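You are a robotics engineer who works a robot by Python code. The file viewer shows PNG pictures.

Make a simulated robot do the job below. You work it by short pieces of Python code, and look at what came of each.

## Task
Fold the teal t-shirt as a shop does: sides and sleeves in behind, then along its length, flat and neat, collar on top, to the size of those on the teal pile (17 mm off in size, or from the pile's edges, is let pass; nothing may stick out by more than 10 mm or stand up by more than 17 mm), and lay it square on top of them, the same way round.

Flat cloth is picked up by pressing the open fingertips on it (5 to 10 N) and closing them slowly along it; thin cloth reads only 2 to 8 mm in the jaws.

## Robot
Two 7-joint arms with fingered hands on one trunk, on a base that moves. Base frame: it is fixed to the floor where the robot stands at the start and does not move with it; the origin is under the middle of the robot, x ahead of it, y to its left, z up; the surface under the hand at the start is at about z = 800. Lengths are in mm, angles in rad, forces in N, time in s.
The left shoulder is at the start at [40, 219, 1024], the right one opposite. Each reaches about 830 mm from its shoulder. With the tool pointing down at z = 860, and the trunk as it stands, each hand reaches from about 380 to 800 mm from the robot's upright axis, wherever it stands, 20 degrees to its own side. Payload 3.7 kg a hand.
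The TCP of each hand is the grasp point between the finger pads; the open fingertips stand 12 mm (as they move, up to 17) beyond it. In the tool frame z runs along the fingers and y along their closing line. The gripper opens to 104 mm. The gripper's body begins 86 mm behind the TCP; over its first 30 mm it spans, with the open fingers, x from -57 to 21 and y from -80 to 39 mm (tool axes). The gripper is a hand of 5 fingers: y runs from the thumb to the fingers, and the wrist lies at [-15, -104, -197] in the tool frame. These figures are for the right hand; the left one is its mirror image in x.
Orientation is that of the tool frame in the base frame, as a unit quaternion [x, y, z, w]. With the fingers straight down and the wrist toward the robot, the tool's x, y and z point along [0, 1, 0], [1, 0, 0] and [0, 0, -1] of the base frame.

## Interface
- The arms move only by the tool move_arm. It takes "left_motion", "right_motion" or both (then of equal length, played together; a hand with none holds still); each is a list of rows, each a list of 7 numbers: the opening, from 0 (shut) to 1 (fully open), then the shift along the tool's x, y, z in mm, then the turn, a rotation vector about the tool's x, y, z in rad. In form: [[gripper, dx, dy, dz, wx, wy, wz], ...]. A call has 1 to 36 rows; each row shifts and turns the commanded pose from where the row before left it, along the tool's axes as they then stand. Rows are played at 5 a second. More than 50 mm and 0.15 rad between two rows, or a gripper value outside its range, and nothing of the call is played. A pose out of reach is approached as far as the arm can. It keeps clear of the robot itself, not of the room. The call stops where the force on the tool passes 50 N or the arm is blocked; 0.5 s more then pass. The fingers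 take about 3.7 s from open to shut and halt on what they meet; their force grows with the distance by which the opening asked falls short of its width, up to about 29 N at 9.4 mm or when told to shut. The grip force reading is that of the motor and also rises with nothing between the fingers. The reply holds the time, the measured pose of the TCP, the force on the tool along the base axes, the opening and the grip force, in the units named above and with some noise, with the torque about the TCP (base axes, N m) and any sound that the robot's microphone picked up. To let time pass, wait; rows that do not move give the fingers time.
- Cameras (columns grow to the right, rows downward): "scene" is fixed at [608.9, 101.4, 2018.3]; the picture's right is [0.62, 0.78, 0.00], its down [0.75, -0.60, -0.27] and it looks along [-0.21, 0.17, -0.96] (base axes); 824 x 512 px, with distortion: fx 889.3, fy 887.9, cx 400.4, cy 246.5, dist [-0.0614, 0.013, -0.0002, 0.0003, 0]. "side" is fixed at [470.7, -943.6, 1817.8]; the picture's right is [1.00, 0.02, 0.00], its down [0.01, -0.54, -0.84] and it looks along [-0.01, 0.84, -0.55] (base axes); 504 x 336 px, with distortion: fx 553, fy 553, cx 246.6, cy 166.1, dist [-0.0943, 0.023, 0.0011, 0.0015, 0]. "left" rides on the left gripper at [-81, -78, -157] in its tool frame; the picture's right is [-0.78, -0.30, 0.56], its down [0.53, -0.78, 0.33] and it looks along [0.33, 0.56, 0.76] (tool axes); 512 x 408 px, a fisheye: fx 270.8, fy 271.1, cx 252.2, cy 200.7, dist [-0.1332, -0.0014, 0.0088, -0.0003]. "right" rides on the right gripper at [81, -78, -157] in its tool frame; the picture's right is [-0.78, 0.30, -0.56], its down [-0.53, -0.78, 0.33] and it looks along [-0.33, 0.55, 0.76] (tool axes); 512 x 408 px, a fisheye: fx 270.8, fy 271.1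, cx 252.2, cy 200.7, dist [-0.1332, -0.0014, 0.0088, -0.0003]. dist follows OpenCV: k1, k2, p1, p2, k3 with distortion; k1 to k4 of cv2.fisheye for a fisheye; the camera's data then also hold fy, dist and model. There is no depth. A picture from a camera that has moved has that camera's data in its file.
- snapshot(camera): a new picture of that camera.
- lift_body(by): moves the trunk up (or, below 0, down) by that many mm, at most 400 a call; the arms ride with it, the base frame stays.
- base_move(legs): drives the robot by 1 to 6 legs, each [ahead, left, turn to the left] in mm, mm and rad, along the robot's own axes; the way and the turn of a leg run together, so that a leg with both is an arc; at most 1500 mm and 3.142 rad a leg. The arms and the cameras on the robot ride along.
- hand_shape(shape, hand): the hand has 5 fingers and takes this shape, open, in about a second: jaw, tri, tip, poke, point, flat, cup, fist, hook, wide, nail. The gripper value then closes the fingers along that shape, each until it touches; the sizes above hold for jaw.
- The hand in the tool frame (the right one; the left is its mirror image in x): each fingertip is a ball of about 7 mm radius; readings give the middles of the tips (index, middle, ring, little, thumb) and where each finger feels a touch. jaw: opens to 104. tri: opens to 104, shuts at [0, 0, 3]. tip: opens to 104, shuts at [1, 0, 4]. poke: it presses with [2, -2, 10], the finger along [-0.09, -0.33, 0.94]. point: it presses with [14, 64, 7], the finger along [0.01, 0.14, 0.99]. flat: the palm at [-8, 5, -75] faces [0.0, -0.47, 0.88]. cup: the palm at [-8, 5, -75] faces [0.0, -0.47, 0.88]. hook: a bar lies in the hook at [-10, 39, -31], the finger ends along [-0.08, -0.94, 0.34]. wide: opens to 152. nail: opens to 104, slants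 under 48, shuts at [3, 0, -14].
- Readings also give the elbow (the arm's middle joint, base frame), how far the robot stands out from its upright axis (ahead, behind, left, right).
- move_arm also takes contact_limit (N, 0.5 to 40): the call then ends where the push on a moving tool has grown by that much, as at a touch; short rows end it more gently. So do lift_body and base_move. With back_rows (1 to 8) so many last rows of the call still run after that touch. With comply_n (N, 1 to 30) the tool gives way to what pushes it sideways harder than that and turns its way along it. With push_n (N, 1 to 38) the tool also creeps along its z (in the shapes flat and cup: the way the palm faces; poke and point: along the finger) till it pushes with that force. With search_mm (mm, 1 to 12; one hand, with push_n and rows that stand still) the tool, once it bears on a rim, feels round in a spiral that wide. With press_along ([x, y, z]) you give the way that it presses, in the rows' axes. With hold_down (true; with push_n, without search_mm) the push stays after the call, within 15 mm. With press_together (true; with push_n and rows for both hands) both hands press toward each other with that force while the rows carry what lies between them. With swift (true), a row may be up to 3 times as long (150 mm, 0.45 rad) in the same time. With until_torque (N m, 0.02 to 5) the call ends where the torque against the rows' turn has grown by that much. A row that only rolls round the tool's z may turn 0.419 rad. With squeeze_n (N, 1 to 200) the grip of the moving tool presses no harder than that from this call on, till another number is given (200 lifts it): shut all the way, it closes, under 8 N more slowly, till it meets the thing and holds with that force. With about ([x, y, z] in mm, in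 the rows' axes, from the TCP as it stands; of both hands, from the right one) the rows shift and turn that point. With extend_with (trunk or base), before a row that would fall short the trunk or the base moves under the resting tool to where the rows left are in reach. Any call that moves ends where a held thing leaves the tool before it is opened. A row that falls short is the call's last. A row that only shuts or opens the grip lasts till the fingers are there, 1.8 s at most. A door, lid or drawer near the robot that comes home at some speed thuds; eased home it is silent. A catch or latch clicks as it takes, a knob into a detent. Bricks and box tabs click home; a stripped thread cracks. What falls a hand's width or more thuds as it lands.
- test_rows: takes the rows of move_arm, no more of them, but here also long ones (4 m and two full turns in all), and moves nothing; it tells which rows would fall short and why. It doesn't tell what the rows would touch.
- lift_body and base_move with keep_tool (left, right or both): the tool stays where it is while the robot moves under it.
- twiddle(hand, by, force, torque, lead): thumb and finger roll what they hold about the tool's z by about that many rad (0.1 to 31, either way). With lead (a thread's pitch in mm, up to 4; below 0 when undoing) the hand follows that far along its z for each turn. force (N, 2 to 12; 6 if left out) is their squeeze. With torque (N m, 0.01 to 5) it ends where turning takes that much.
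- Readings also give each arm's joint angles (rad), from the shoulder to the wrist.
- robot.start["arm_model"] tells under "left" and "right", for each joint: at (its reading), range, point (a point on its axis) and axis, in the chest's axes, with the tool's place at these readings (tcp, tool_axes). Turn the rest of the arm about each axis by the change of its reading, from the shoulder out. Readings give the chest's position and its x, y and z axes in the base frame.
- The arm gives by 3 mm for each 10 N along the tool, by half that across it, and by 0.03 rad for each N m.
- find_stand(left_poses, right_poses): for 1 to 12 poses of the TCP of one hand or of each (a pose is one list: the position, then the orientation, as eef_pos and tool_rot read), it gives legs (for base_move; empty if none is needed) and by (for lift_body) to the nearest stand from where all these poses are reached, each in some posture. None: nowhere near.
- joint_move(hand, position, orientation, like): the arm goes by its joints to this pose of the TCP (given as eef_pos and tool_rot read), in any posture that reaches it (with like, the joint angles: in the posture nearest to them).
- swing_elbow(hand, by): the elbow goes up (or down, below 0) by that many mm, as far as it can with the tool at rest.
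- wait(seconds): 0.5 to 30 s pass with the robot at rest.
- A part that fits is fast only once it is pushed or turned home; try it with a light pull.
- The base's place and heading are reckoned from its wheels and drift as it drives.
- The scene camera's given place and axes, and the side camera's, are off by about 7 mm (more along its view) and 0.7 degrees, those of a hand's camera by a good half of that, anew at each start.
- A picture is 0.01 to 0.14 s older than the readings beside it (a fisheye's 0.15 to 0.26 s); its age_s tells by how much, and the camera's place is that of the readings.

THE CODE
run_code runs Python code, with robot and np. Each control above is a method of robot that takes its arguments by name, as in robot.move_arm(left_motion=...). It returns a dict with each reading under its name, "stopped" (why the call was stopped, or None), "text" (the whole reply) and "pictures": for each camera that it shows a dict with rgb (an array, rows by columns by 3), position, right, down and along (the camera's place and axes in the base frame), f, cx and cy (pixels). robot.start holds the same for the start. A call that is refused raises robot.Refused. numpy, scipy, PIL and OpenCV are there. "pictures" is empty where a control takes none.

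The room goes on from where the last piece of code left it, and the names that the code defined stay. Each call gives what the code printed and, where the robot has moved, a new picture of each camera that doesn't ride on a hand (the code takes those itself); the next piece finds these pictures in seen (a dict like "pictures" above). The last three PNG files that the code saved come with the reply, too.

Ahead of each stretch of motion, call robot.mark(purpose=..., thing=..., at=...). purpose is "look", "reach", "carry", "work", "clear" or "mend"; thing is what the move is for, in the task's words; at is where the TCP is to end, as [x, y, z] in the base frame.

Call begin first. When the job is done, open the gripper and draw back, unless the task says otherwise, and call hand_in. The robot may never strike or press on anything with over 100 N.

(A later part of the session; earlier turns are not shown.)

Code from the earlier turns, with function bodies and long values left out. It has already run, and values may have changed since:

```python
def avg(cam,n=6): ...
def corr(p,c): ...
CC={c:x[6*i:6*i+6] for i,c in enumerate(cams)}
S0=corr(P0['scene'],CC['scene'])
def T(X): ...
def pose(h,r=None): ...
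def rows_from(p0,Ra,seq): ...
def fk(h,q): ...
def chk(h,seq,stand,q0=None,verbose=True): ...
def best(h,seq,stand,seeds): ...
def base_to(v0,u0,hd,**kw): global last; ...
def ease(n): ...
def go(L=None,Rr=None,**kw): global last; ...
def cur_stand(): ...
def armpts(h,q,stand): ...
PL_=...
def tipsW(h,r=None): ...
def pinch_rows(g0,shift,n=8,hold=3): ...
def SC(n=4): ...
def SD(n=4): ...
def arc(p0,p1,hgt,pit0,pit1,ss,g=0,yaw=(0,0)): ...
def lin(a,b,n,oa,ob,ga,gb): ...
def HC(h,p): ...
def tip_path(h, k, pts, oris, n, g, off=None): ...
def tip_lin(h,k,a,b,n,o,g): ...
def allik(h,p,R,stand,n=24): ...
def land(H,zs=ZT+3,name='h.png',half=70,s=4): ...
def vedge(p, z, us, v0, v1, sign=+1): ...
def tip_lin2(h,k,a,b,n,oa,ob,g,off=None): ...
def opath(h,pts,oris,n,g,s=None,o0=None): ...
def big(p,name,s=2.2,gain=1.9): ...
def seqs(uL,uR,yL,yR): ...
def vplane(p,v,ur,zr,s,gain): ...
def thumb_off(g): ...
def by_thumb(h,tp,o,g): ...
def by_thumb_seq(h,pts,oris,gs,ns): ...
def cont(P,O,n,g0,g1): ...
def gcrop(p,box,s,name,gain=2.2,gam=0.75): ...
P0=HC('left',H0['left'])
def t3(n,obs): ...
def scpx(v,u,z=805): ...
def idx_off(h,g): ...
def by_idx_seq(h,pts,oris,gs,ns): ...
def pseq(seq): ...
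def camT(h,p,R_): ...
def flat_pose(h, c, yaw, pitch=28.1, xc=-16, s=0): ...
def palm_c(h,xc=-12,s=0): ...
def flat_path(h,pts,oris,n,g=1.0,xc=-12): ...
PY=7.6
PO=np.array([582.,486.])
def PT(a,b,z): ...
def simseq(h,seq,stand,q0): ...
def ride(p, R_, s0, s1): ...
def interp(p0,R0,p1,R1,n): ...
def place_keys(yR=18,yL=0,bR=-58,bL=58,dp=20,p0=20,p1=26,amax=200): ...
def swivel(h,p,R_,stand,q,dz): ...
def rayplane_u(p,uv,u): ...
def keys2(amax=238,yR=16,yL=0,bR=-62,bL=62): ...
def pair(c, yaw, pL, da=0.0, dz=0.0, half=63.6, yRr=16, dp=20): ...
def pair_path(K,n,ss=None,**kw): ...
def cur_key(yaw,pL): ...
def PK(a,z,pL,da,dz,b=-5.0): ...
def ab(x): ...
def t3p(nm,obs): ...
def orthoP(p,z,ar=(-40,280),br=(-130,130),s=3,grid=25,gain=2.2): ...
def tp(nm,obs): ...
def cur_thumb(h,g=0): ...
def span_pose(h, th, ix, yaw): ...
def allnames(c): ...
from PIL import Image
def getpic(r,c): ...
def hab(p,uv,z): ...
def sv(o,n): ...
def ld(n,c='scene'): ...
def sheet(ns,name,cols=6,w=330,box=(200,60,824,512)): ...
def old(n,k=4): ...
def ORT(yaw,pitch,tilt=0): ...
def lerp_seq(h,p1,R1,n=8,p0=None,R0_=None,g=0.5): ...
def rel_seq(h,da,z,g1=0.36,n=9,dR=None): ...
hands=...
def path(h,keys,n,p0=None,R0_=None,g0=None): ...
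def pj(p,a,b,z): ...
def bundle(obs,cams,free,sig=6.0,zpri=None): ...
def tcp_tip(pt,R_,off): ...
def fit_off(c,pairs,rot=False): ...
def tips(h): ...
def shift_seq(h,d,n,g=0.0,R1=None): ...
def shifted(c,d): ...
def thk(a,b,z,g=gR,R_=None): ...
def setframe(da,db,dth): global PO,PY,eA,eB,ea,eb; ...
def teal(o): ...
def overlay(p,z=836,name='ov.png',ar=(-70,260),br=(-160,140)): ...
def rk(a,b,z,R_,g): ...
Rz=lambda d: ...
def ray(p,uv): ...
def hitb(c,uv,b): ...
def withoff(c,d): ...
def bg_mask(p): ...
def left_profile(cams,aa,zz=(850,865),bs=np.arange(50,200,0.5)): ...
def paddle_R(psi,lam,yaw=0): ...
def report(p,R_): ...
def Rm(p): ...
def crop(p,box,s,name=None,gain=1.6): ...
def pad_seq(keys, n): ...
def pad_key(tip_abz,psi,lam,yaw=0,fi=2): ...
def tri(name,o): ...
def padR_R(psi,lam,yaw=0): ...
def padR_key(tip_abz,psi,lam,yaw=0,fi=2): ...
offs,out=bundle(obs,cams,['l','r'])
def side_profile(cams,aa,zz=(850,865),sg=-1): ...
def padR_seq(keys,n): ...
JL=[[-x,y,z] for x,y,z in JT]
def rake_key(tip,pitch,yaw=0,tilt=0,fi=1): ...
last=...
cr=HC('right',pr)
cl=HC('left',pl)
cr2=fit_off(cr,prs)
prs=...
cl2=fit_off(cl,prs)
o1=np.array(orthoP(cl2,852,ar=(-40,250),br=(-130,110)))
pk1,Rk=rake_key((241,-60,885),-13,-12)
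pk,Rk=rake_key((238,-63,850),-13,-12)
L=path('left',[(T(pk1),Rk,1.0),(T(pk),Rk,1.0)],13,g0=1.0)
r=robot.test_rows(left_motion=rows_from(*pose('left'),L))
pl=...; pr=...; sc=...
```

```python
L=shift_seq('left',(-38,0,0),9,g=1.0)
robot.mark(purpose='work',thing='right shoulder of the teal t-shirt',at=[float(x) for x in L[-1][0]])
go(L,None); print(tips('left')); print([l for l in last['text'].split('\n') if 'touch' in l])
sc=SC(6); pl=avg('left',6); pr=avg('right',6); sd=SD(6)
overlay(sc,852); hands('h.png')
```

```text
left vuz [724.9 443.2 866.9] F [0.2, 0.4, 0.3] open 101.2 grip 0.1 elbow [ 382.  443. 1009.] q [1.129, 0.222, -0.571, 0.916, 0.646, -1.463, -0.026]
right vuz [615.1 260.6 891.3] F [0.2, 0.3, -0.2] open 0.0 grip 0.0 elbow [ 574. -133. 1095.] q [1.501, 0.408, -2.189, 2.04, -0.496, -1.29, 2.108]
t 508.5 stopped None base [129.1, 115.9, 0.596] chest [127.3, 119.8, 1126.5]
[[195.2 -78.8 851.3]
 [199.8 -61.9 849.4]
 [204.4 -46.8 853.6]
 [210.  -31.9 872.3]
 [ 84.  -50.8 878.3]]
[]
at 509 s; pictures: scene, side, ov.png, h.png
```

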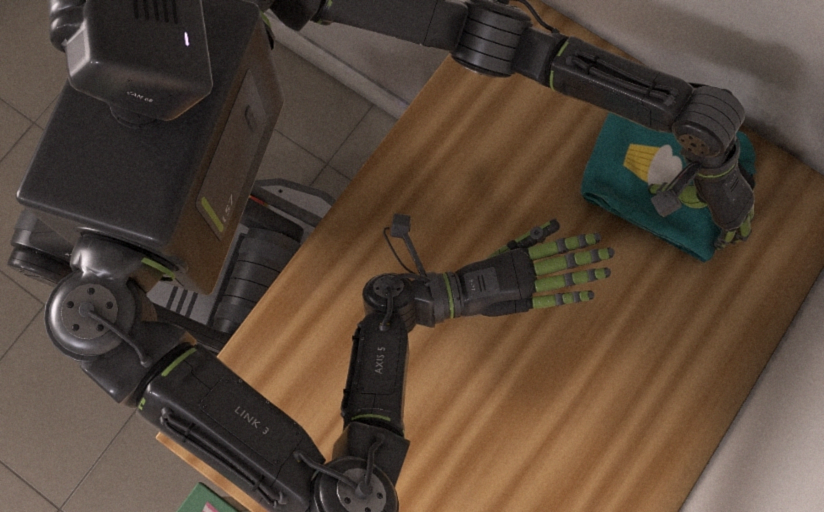

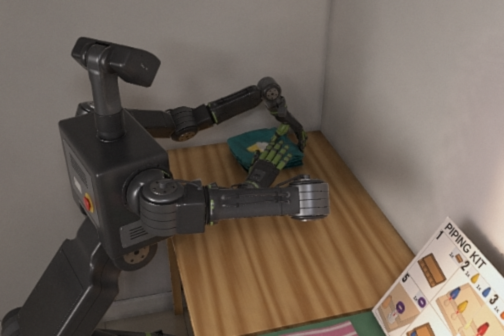

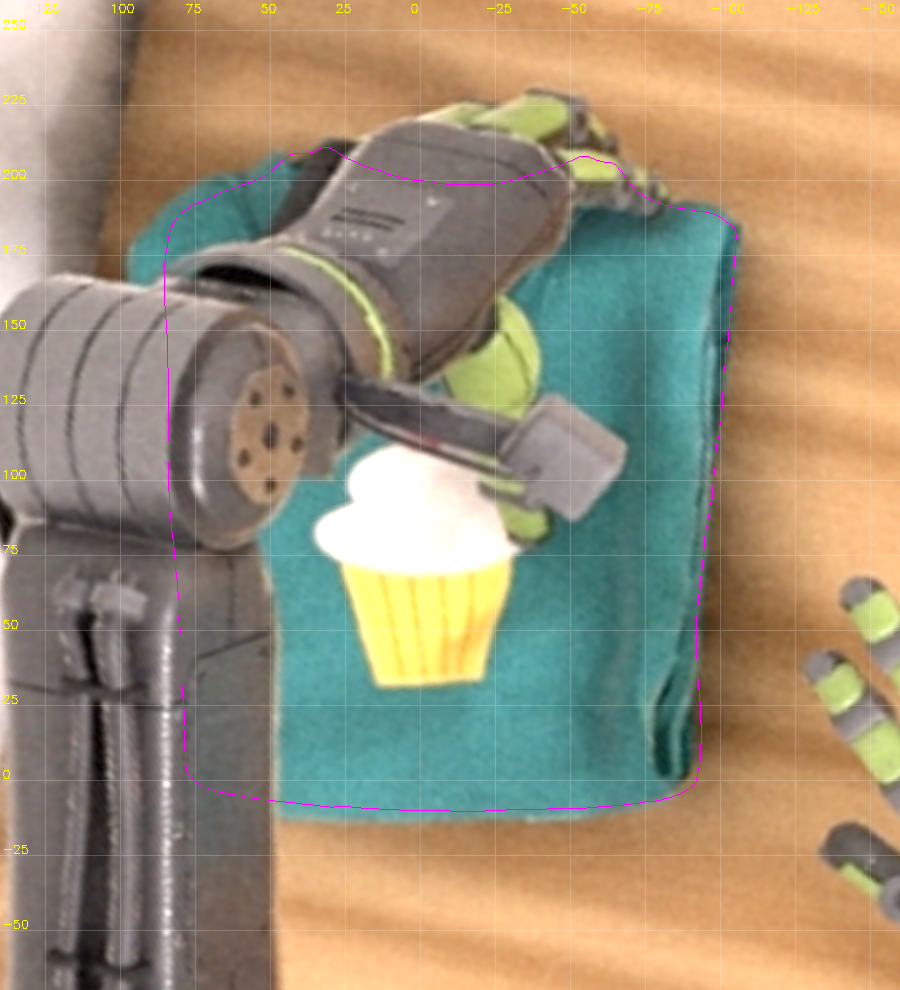

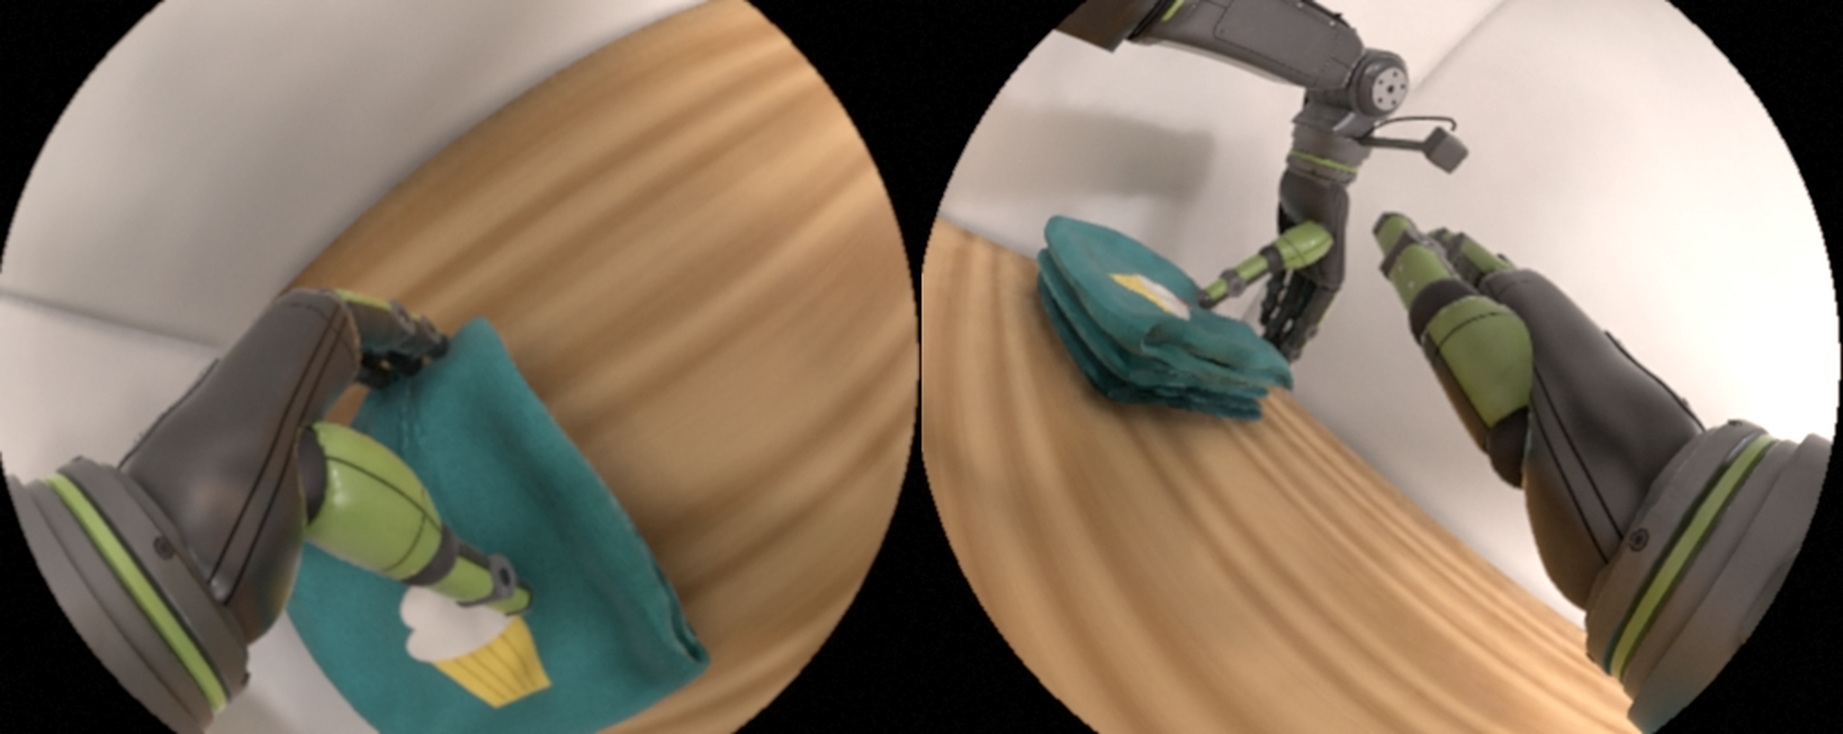

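```python
pr=avg('right',10); pl=avg('left',8)
gcrop(HC('right',pr),(110,140,220,240),10,'c1.png',2.4); gcrop(HC('left',pl),(180,160,330,300),7,'c2.png',2.4); gcrop(sc,(680,200,770,275),11,'c3.png',2.2)
```

```text
at 509 s; pictures: c1.png, c2.png, c3.png
```

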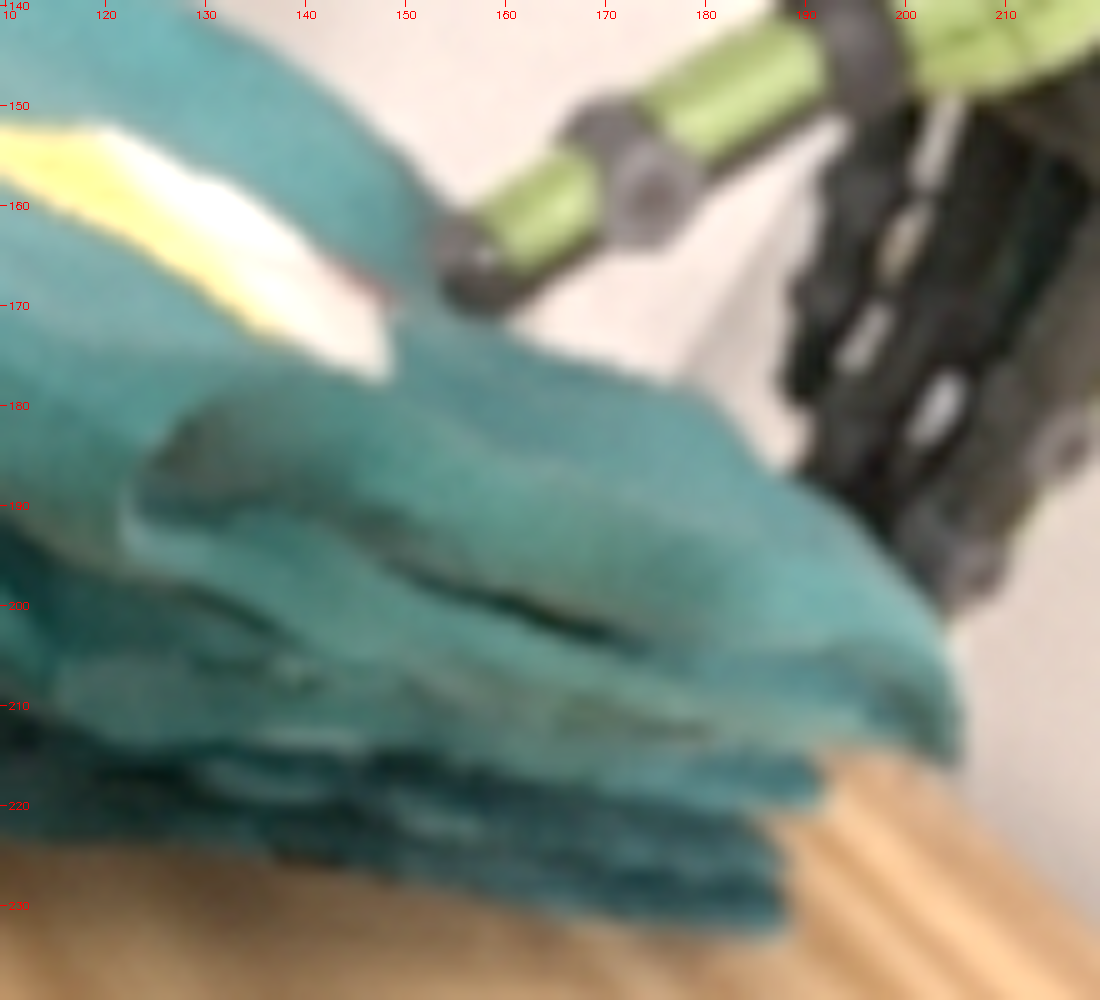

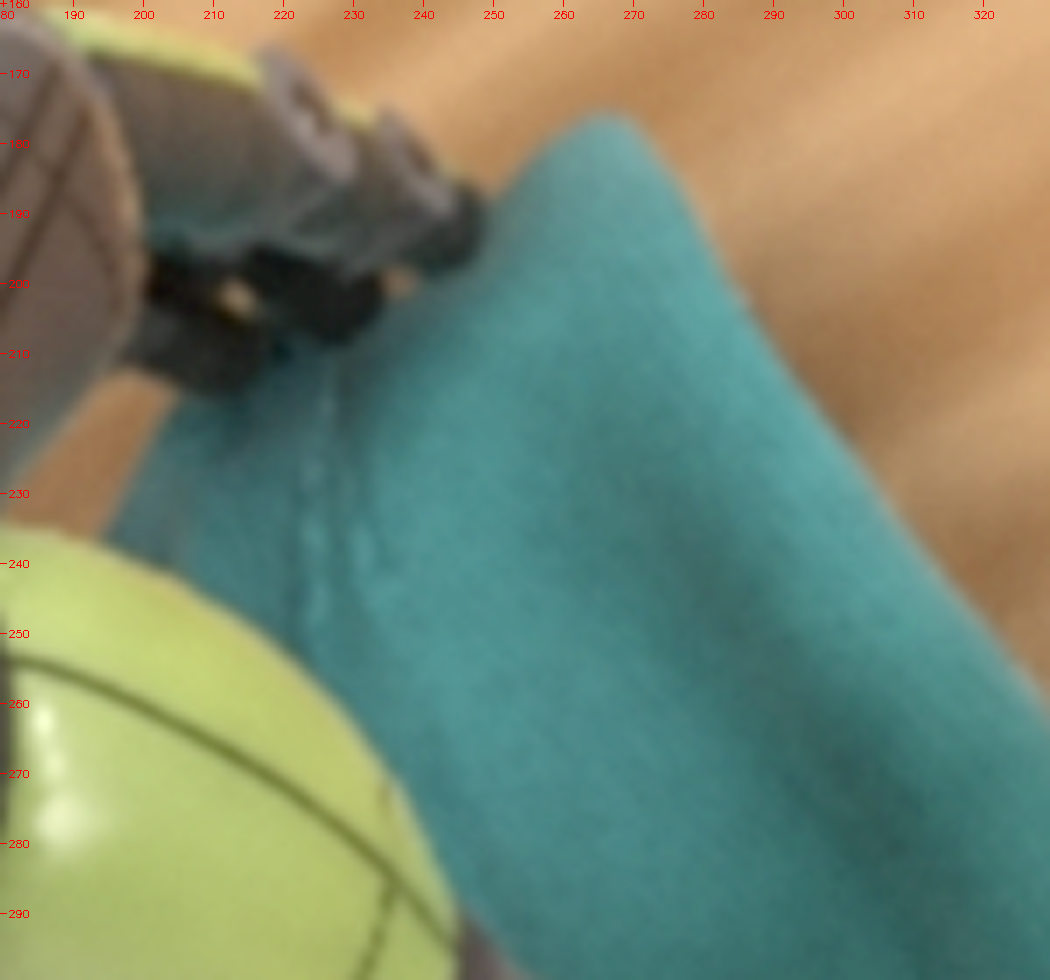

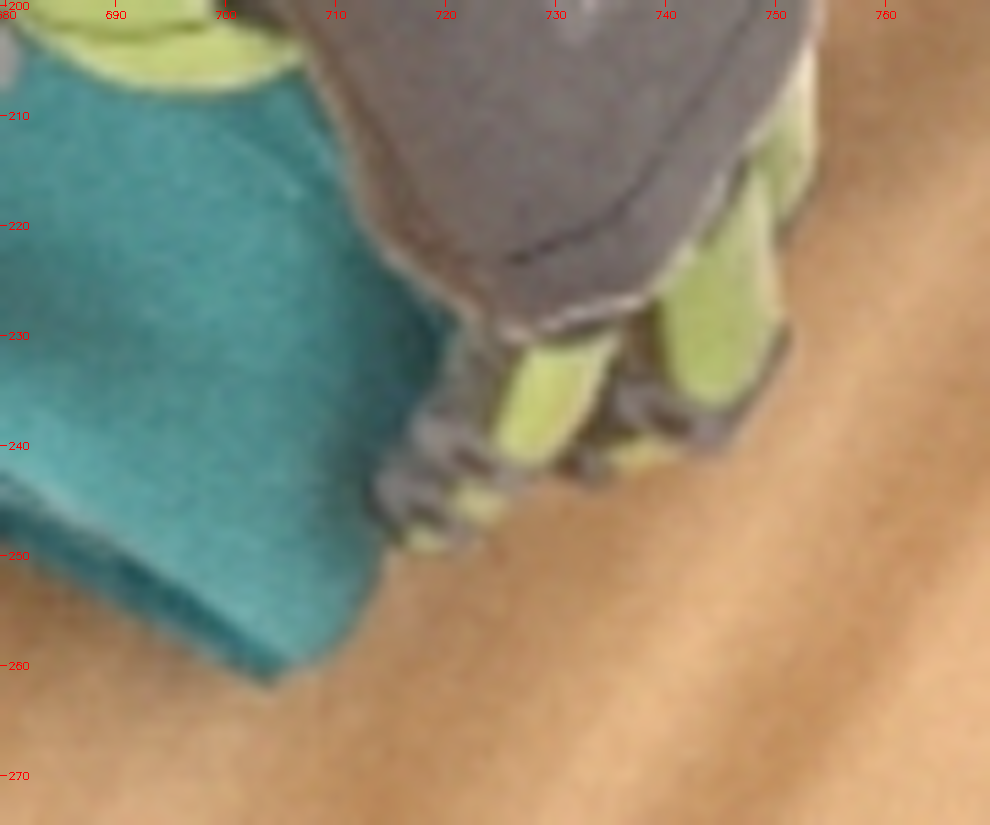

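```python
L=shift_seq('left',(-11,1,1.5),4,g=1.0)
robot.mark(purpose='work',thing='right shoulder of the teal t-shirt',at=[float(x) for x in L[-1][0]])
go(L,None,contact_limit=3); print(tips('left')); print([l for l in last['text'].split('\n') if 'touch' in l])
sc=SC(6); pl=avg('left',6); pr=avg('right',6); sd=SD(6)
overlay(sc,852); gcrop(HC('right',pr),(110,140,220,240),10,'c1.png',2.4); gcrop(HC('left',pl),(180,150,400,400),4,'c2.png',2.4)
```

```text
left vuz [714.4 442.  868.4] F [0.5, 0.2, 0.6] open 101.2 grip 0.0 elbow [ 373.  450. 1000.] q [1.096, 0.248, -0.564, 1.004, 0.649, -1.497, 0.0]
right vuz [615.1 260.6 891.3] F [0.2, 0.3, -0.1] open 0.0 grip 0.2 elbow [ 574. -133. 1095.] q [1.501, 0.408, -2.189, 2.04, -0.496, -1.29, 2.108]
t 509.6 stopped None base [129.1, 115.9, 0.596] chest [127.2, 119.8, 1126.5]
[[184.6 -78.  852.8]
 [189.3 -61.1 850.9]
 [193.9 -46.1 855.1]
 [199.5 -31.1 873.8]
 [ 73.5 -50.  879.8]]
[]
at 510 s; pictures: scene, side, ov.png, c1.png, c2.png
```

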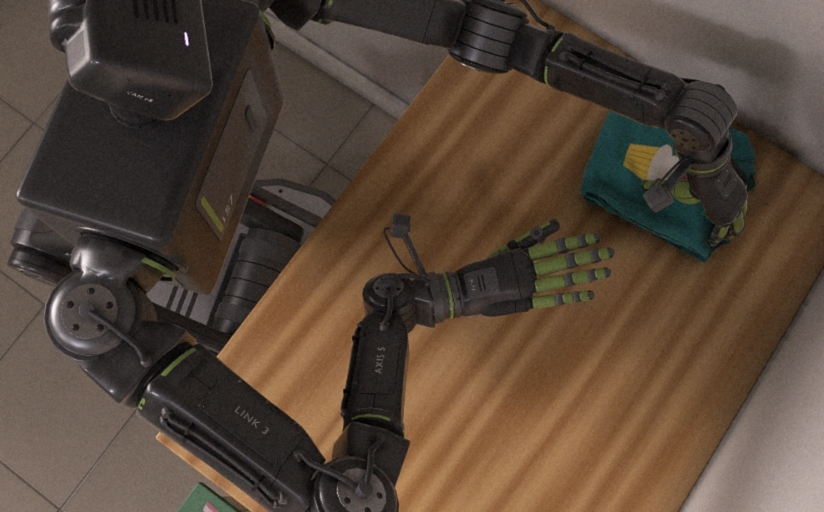

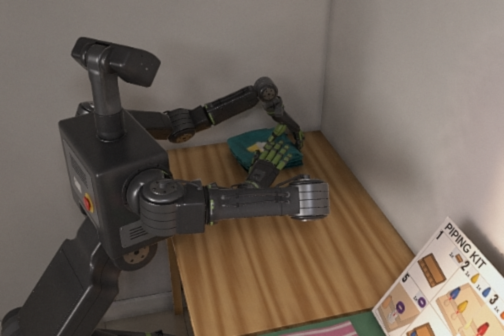

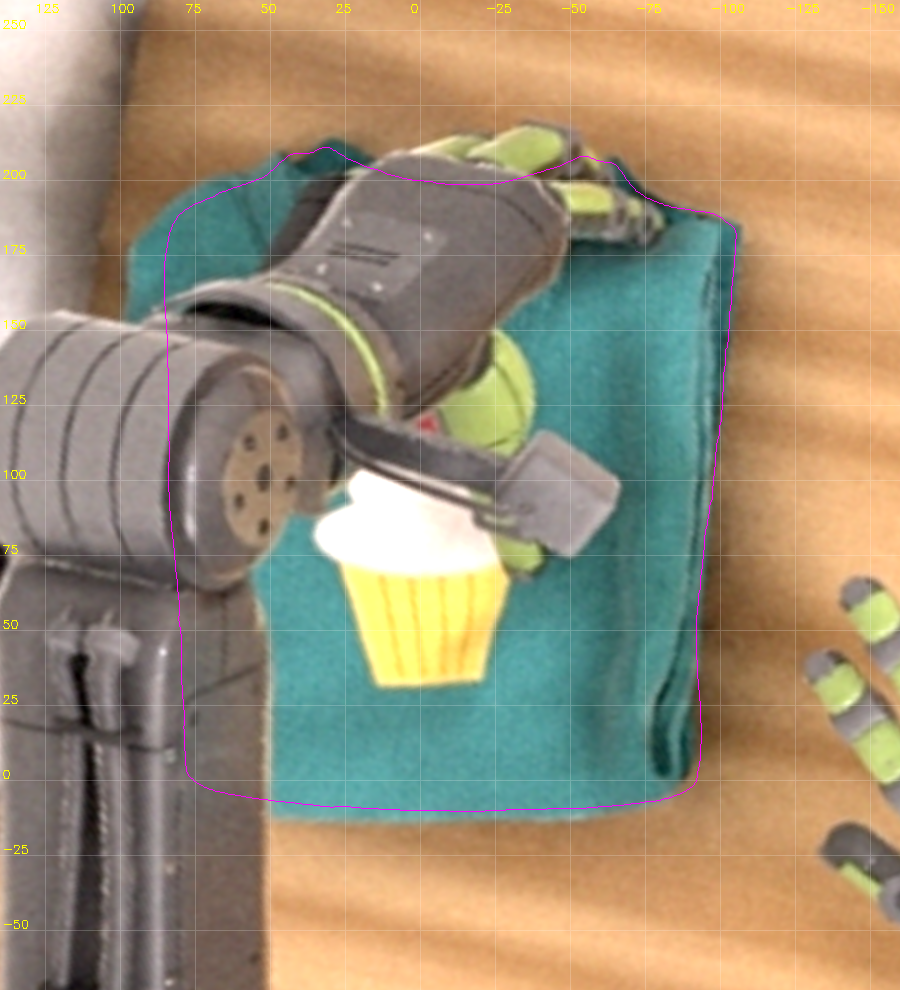

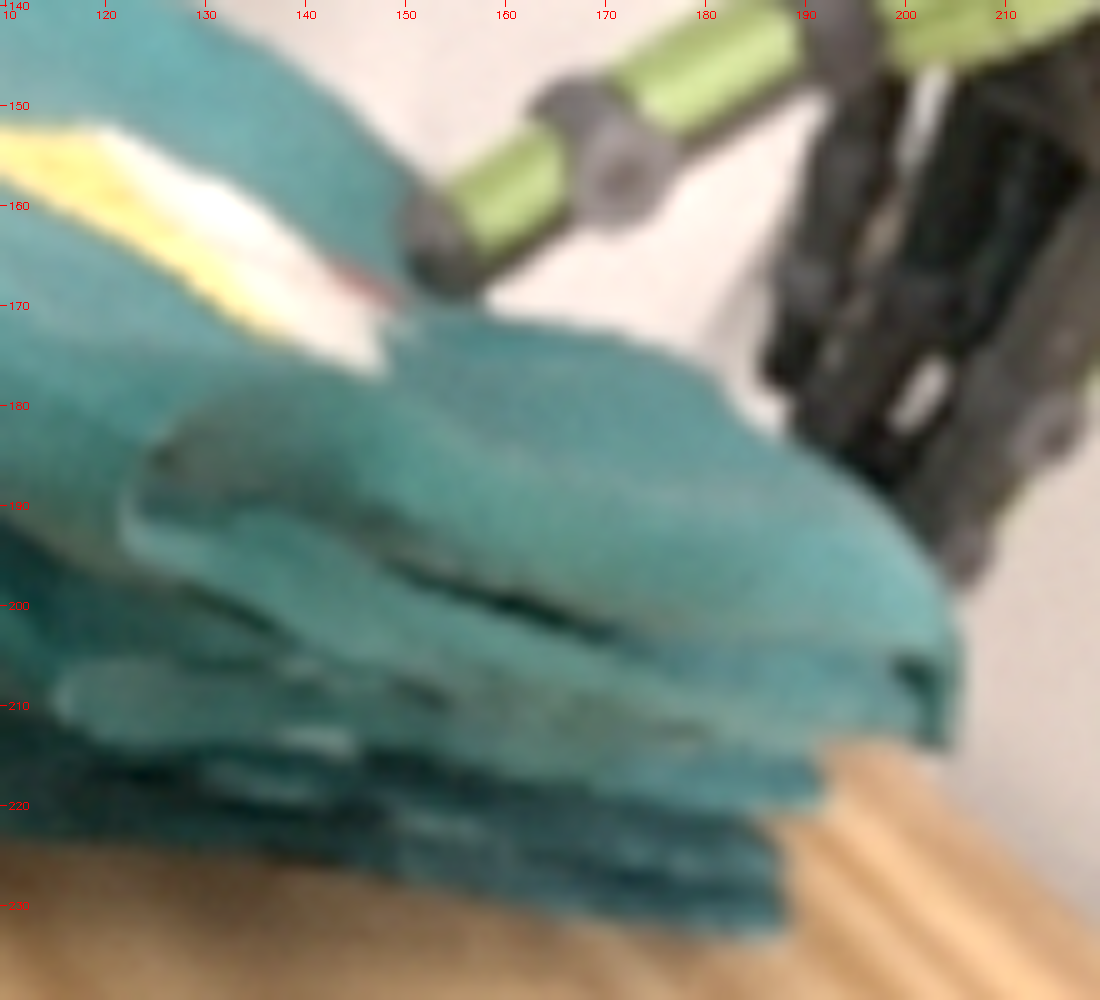

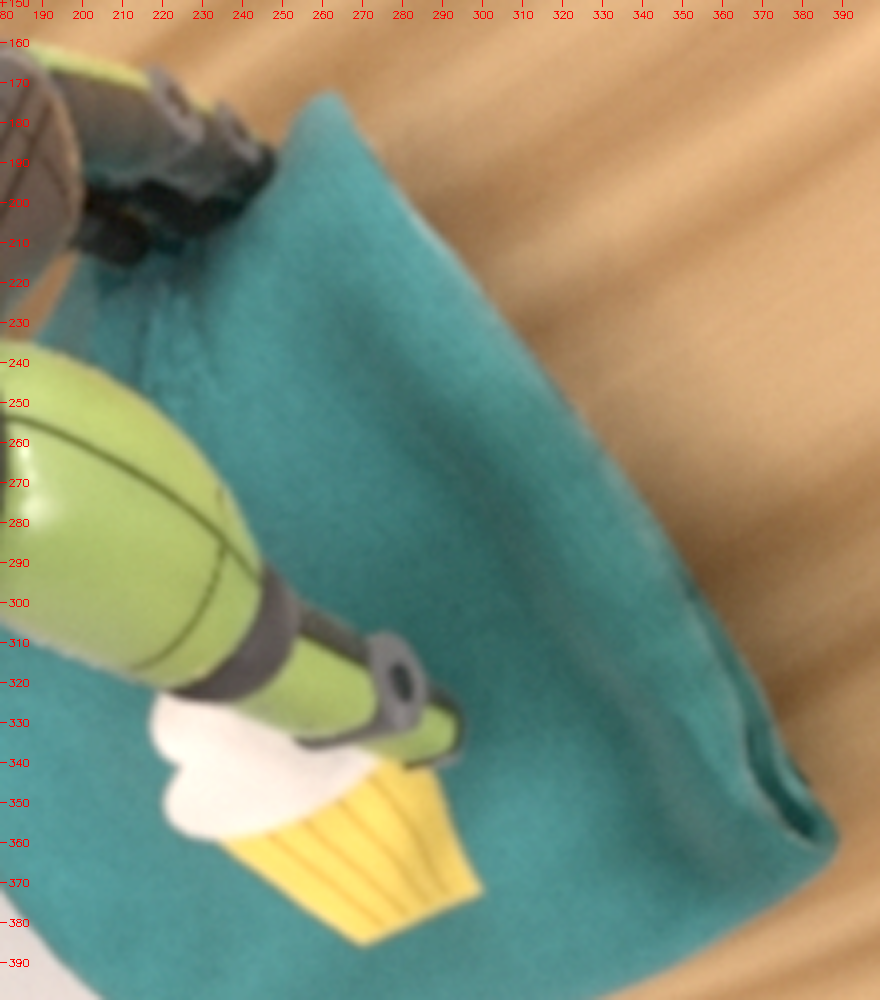

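```python
p0,Rr0=pose('left')[:2]; q=ab(T(p0))
L=path('left',[(PT(q[0]+3,q[1],q[2]+22),Rr0,1.0),(PT(q[0]-25,q[1]+70,q[2]+62),ORT(PY-6,0,0),1.0)],12,g0=1.0)
for p_,R_,g in L[::2]: print([tuple(int(x) for x in np.round(ab(T(p_+R_.apply(JL[i]))))) for i in (0,1,2,4)])
r=robot.test_rows(left_motion=rows_from(*pose('left'),L)); print(r['text'])
if 'every row is in reach' in r['text']:
    robot.mark(purpose='clear',thing='right shoulder of the teal t-shirt',at=[float(x) for x in L[-1][0]])
    go(L,None)
    sc=SC(6); pl=avg('left',6); pr=avg('right',8); sd=SD(6)
    overlay(sc,852); gcrop(HC('right',pr),(55,105,220,245),7,'c1.png',2.4); gcrop(HC('left',pl),(180,150,440,408),4,'c2.png',2.0)
```

```text
[(187, -79, 859), (190, -62, 858), (196, -46, 862), (75, -49, 887)]
[(189, -78, 874), (192, -61, 874), (197, -45, 877), (77, -48, 902)]
[(189, -71, 891), (192, -54, 890), (197, -38, 894), (75, -44, 912)]
[(185, -56, 907), (187, -39, 906), (192, -22, 910), (69, -31, 922)]
[(177, -34, 919), (179, -17, 918), (183, 0, 922), (60, -12, 927)]
[(168, -12, 926), (170, 5, 925), (173, 22, 929), (51, 7, 929)]
every row is in reach
left fingertips at the last pose, as now bent (base frame): [[563.0, 692.0, 927.0], [558.0, 708.0, 926.0], [553.0, 723.0, 931.0], [545.0, 738.0, 950.0], [451.0, 654.0, 929.0]]
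left vuz [676.2 506.7 930.9] F [0.1, 0.1, 0.0] open 101.2 grip 0.0 elbow [317. 504. 980.] q [0.969, 0.469, -0.412, 1.398, 0.679, -1.517, 0.091]
right vuz [614.9 261.1 891.3] F [0.2, 0.3, -0.2] open 0.0 grip 0.0 elbow [ 574. -133. 1095.] q [1.501, 0.408, -2.189, 2.04, -0.496, -1.288, 2.108]
t 512.5 stopped None base [129.1, 115.9, 0.596] chest [126.4, 120.1, 1126.4]
at 513 s; pictures: scene, side, ov.png, c1.png, c2.png
```

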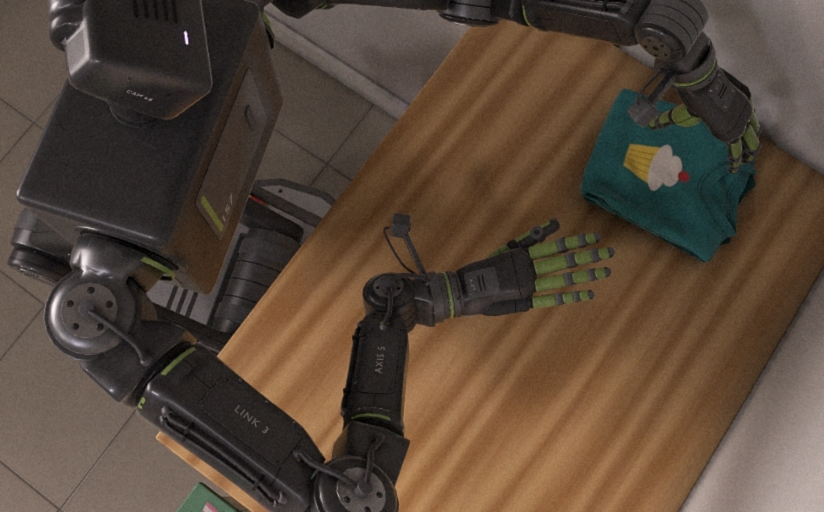

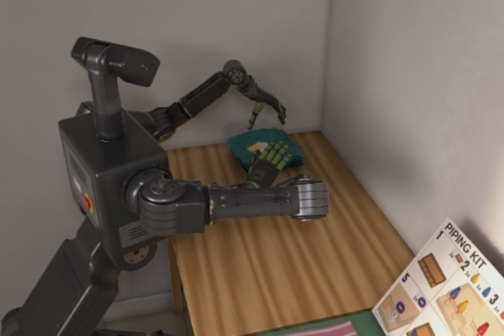

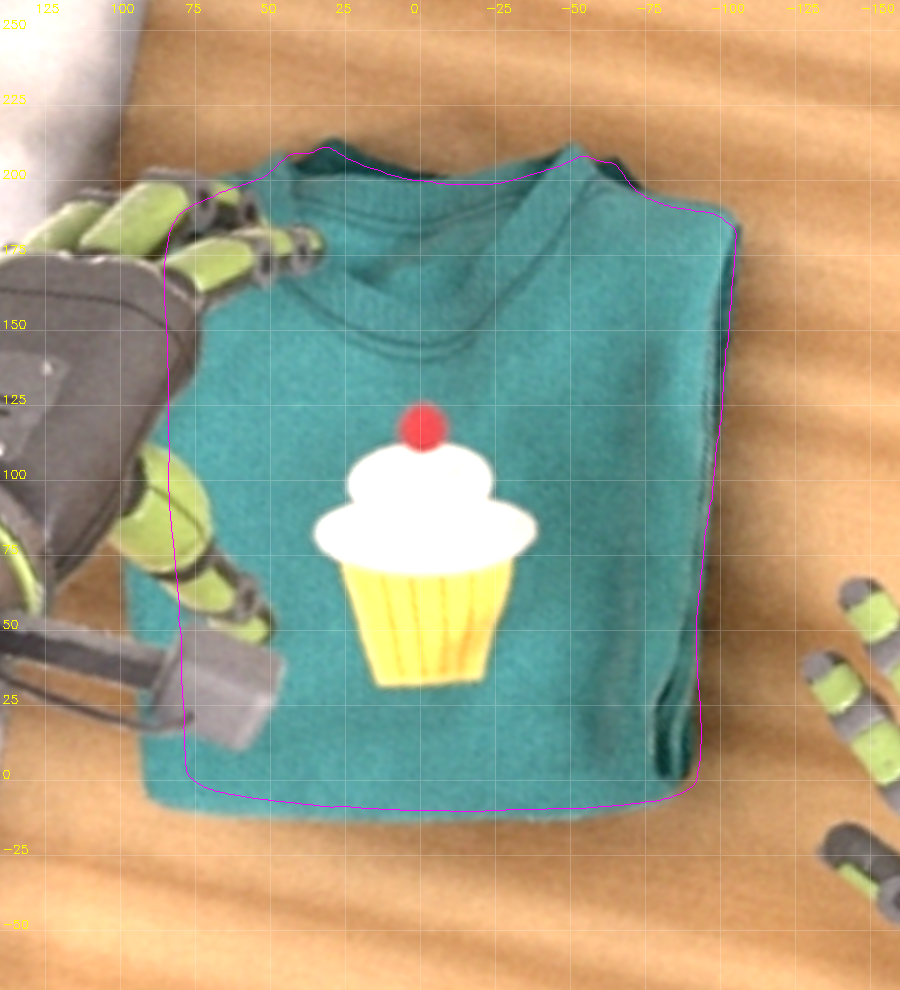

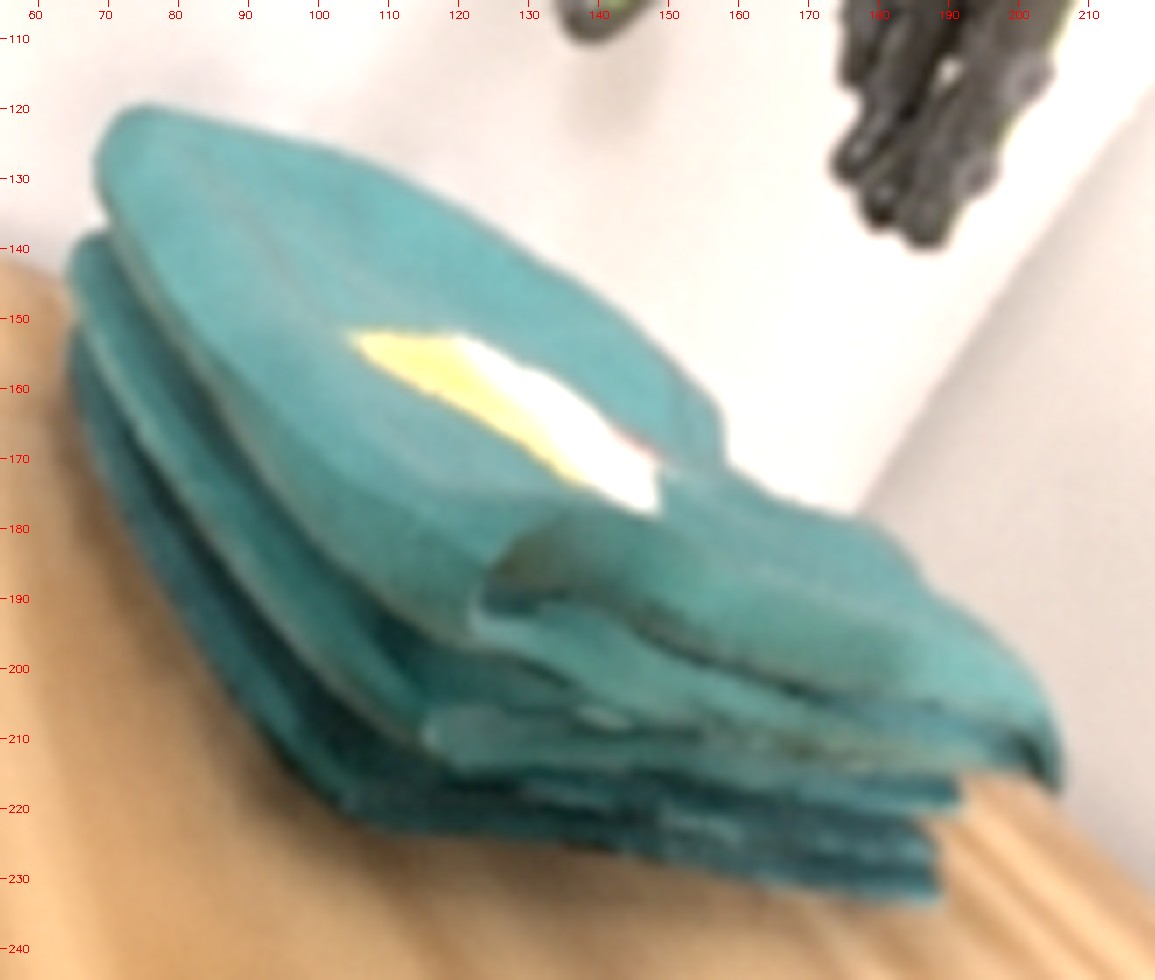

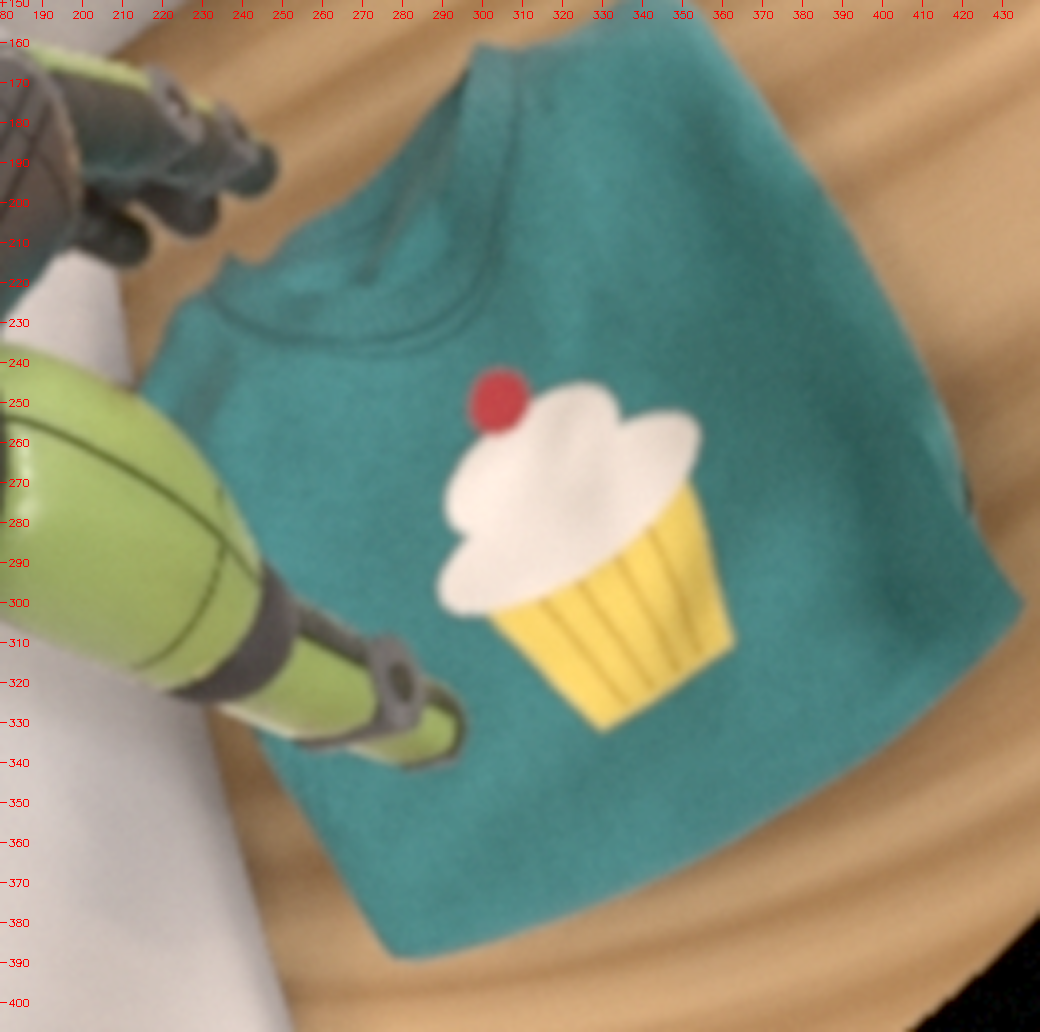

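```python
names=[]
for k,v in list(globals().items()):
    if isinstance(v,dict) and 'rgb' in v and 'position' in v:
        X=ab(T(np.array(v['position'],float))); names.append((k,np.asarray(v['rgb']).shape[:2],tuple(int(x) for x in X)))
for n in names: print(n)
```

```text
('c', (408, 512), (-82, -220, 1031))
('P0', (408, 512), (-158, -166, 1048))
('S0', (512, 824), (-64, -549, 2017))
('PL', (408, 512), (29, -296, 1036))
('sd', (336, 504), (-665, -1416, 1816))
('PL_', (408, 512), (-227, -238, 987))
('PR_', (408, 512), (-336, -358, 989))
('S1', (512, 824), (-64, -549, 2017))
('D1', (336, 504), (-665, -1416, 1816))
('Hr', (408, 512), (-130, -378, 995))
('S2', (512, 824), (-64, -549, 2017))
('D2', (336, 504), (-665, -1416, 1816))
('S3', (512, 824), (-64, -549, 2017))
('D3', (336, 504), (-665, -1416, 1816))
('D4', (336, 504), (-665, -1416, 1816))
('sc', (512, 824), (-64, -549, 2017))
('PR', (408, 512), (-5, -460, 1034))
('pr', (408, 512), (-187, -249, 932))
('pl', (408, 512), (19, -61, 1086))
('p2', (512, 824), (-64, -549, 2017))
('sc0', (512, 824), (-64, -549, 2017))
('cl', (408, 512), (133, -40, 1145))
('cr', (408, 512), (-187, -250, 932))
('sc5', (512, 824), (-64, -549, 2017))
('cl2', (408, 512), (128, -40, 1145))
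('cr2', (408, 512), (-201, -242, 934))
('old_sc', (512, 824), (-64, -549, 2017))
at 513 s; pictures: none, as the robot has not moved
```

```python
setframe(0,0,0)
try:
    S0c=S0 if np.allclose(S0['position'],sc['position']) else corr(S0,CC['scene'])
    ims=[np.array(orthoP(p,832,ar=(-40,250),br=(-130,130),s=2,gain=g_)) for p,g_ in ((S0c,2.2),(P0,2.0),(PL_,2.0))]
    Image.fromarray(np.hstack(ims)).save('c1.png')
    for n in ('P0','PL_','PR_','Hr','PL','PR'): print(n,ab(T(np.array(globals()[n]['position'],float))))
    Image.fromarray(np.vstack([np.hstack([globals()[n]['rgb'] for n in ('P0','PL_','PR_')]),np.hstack([globals()[n]['rgb'] for n in ('Hr','PL','PR')])])).save('c2.png')
    gcrop(S0c,(575,80,780,280),5,'c3.png',2.4)
finally:
    setframe(-9,-8,3.2)
print(PO,PY)
```

```text
P0 [-158.2 -183.1 1048.5]
PL_ [-223.1 -258.4  987.9]
PR_ [-324.6 -384.4  989.8]
Hr [-118.2 -393.   995.3]
PL [  37.3 -302.8 1036.7]
PR [  11.7 -467.6 1034.2]
[574.13711126 476.87996817] 10.8
at 513 s; pictures: c1.png, c2.png, c3.png
```

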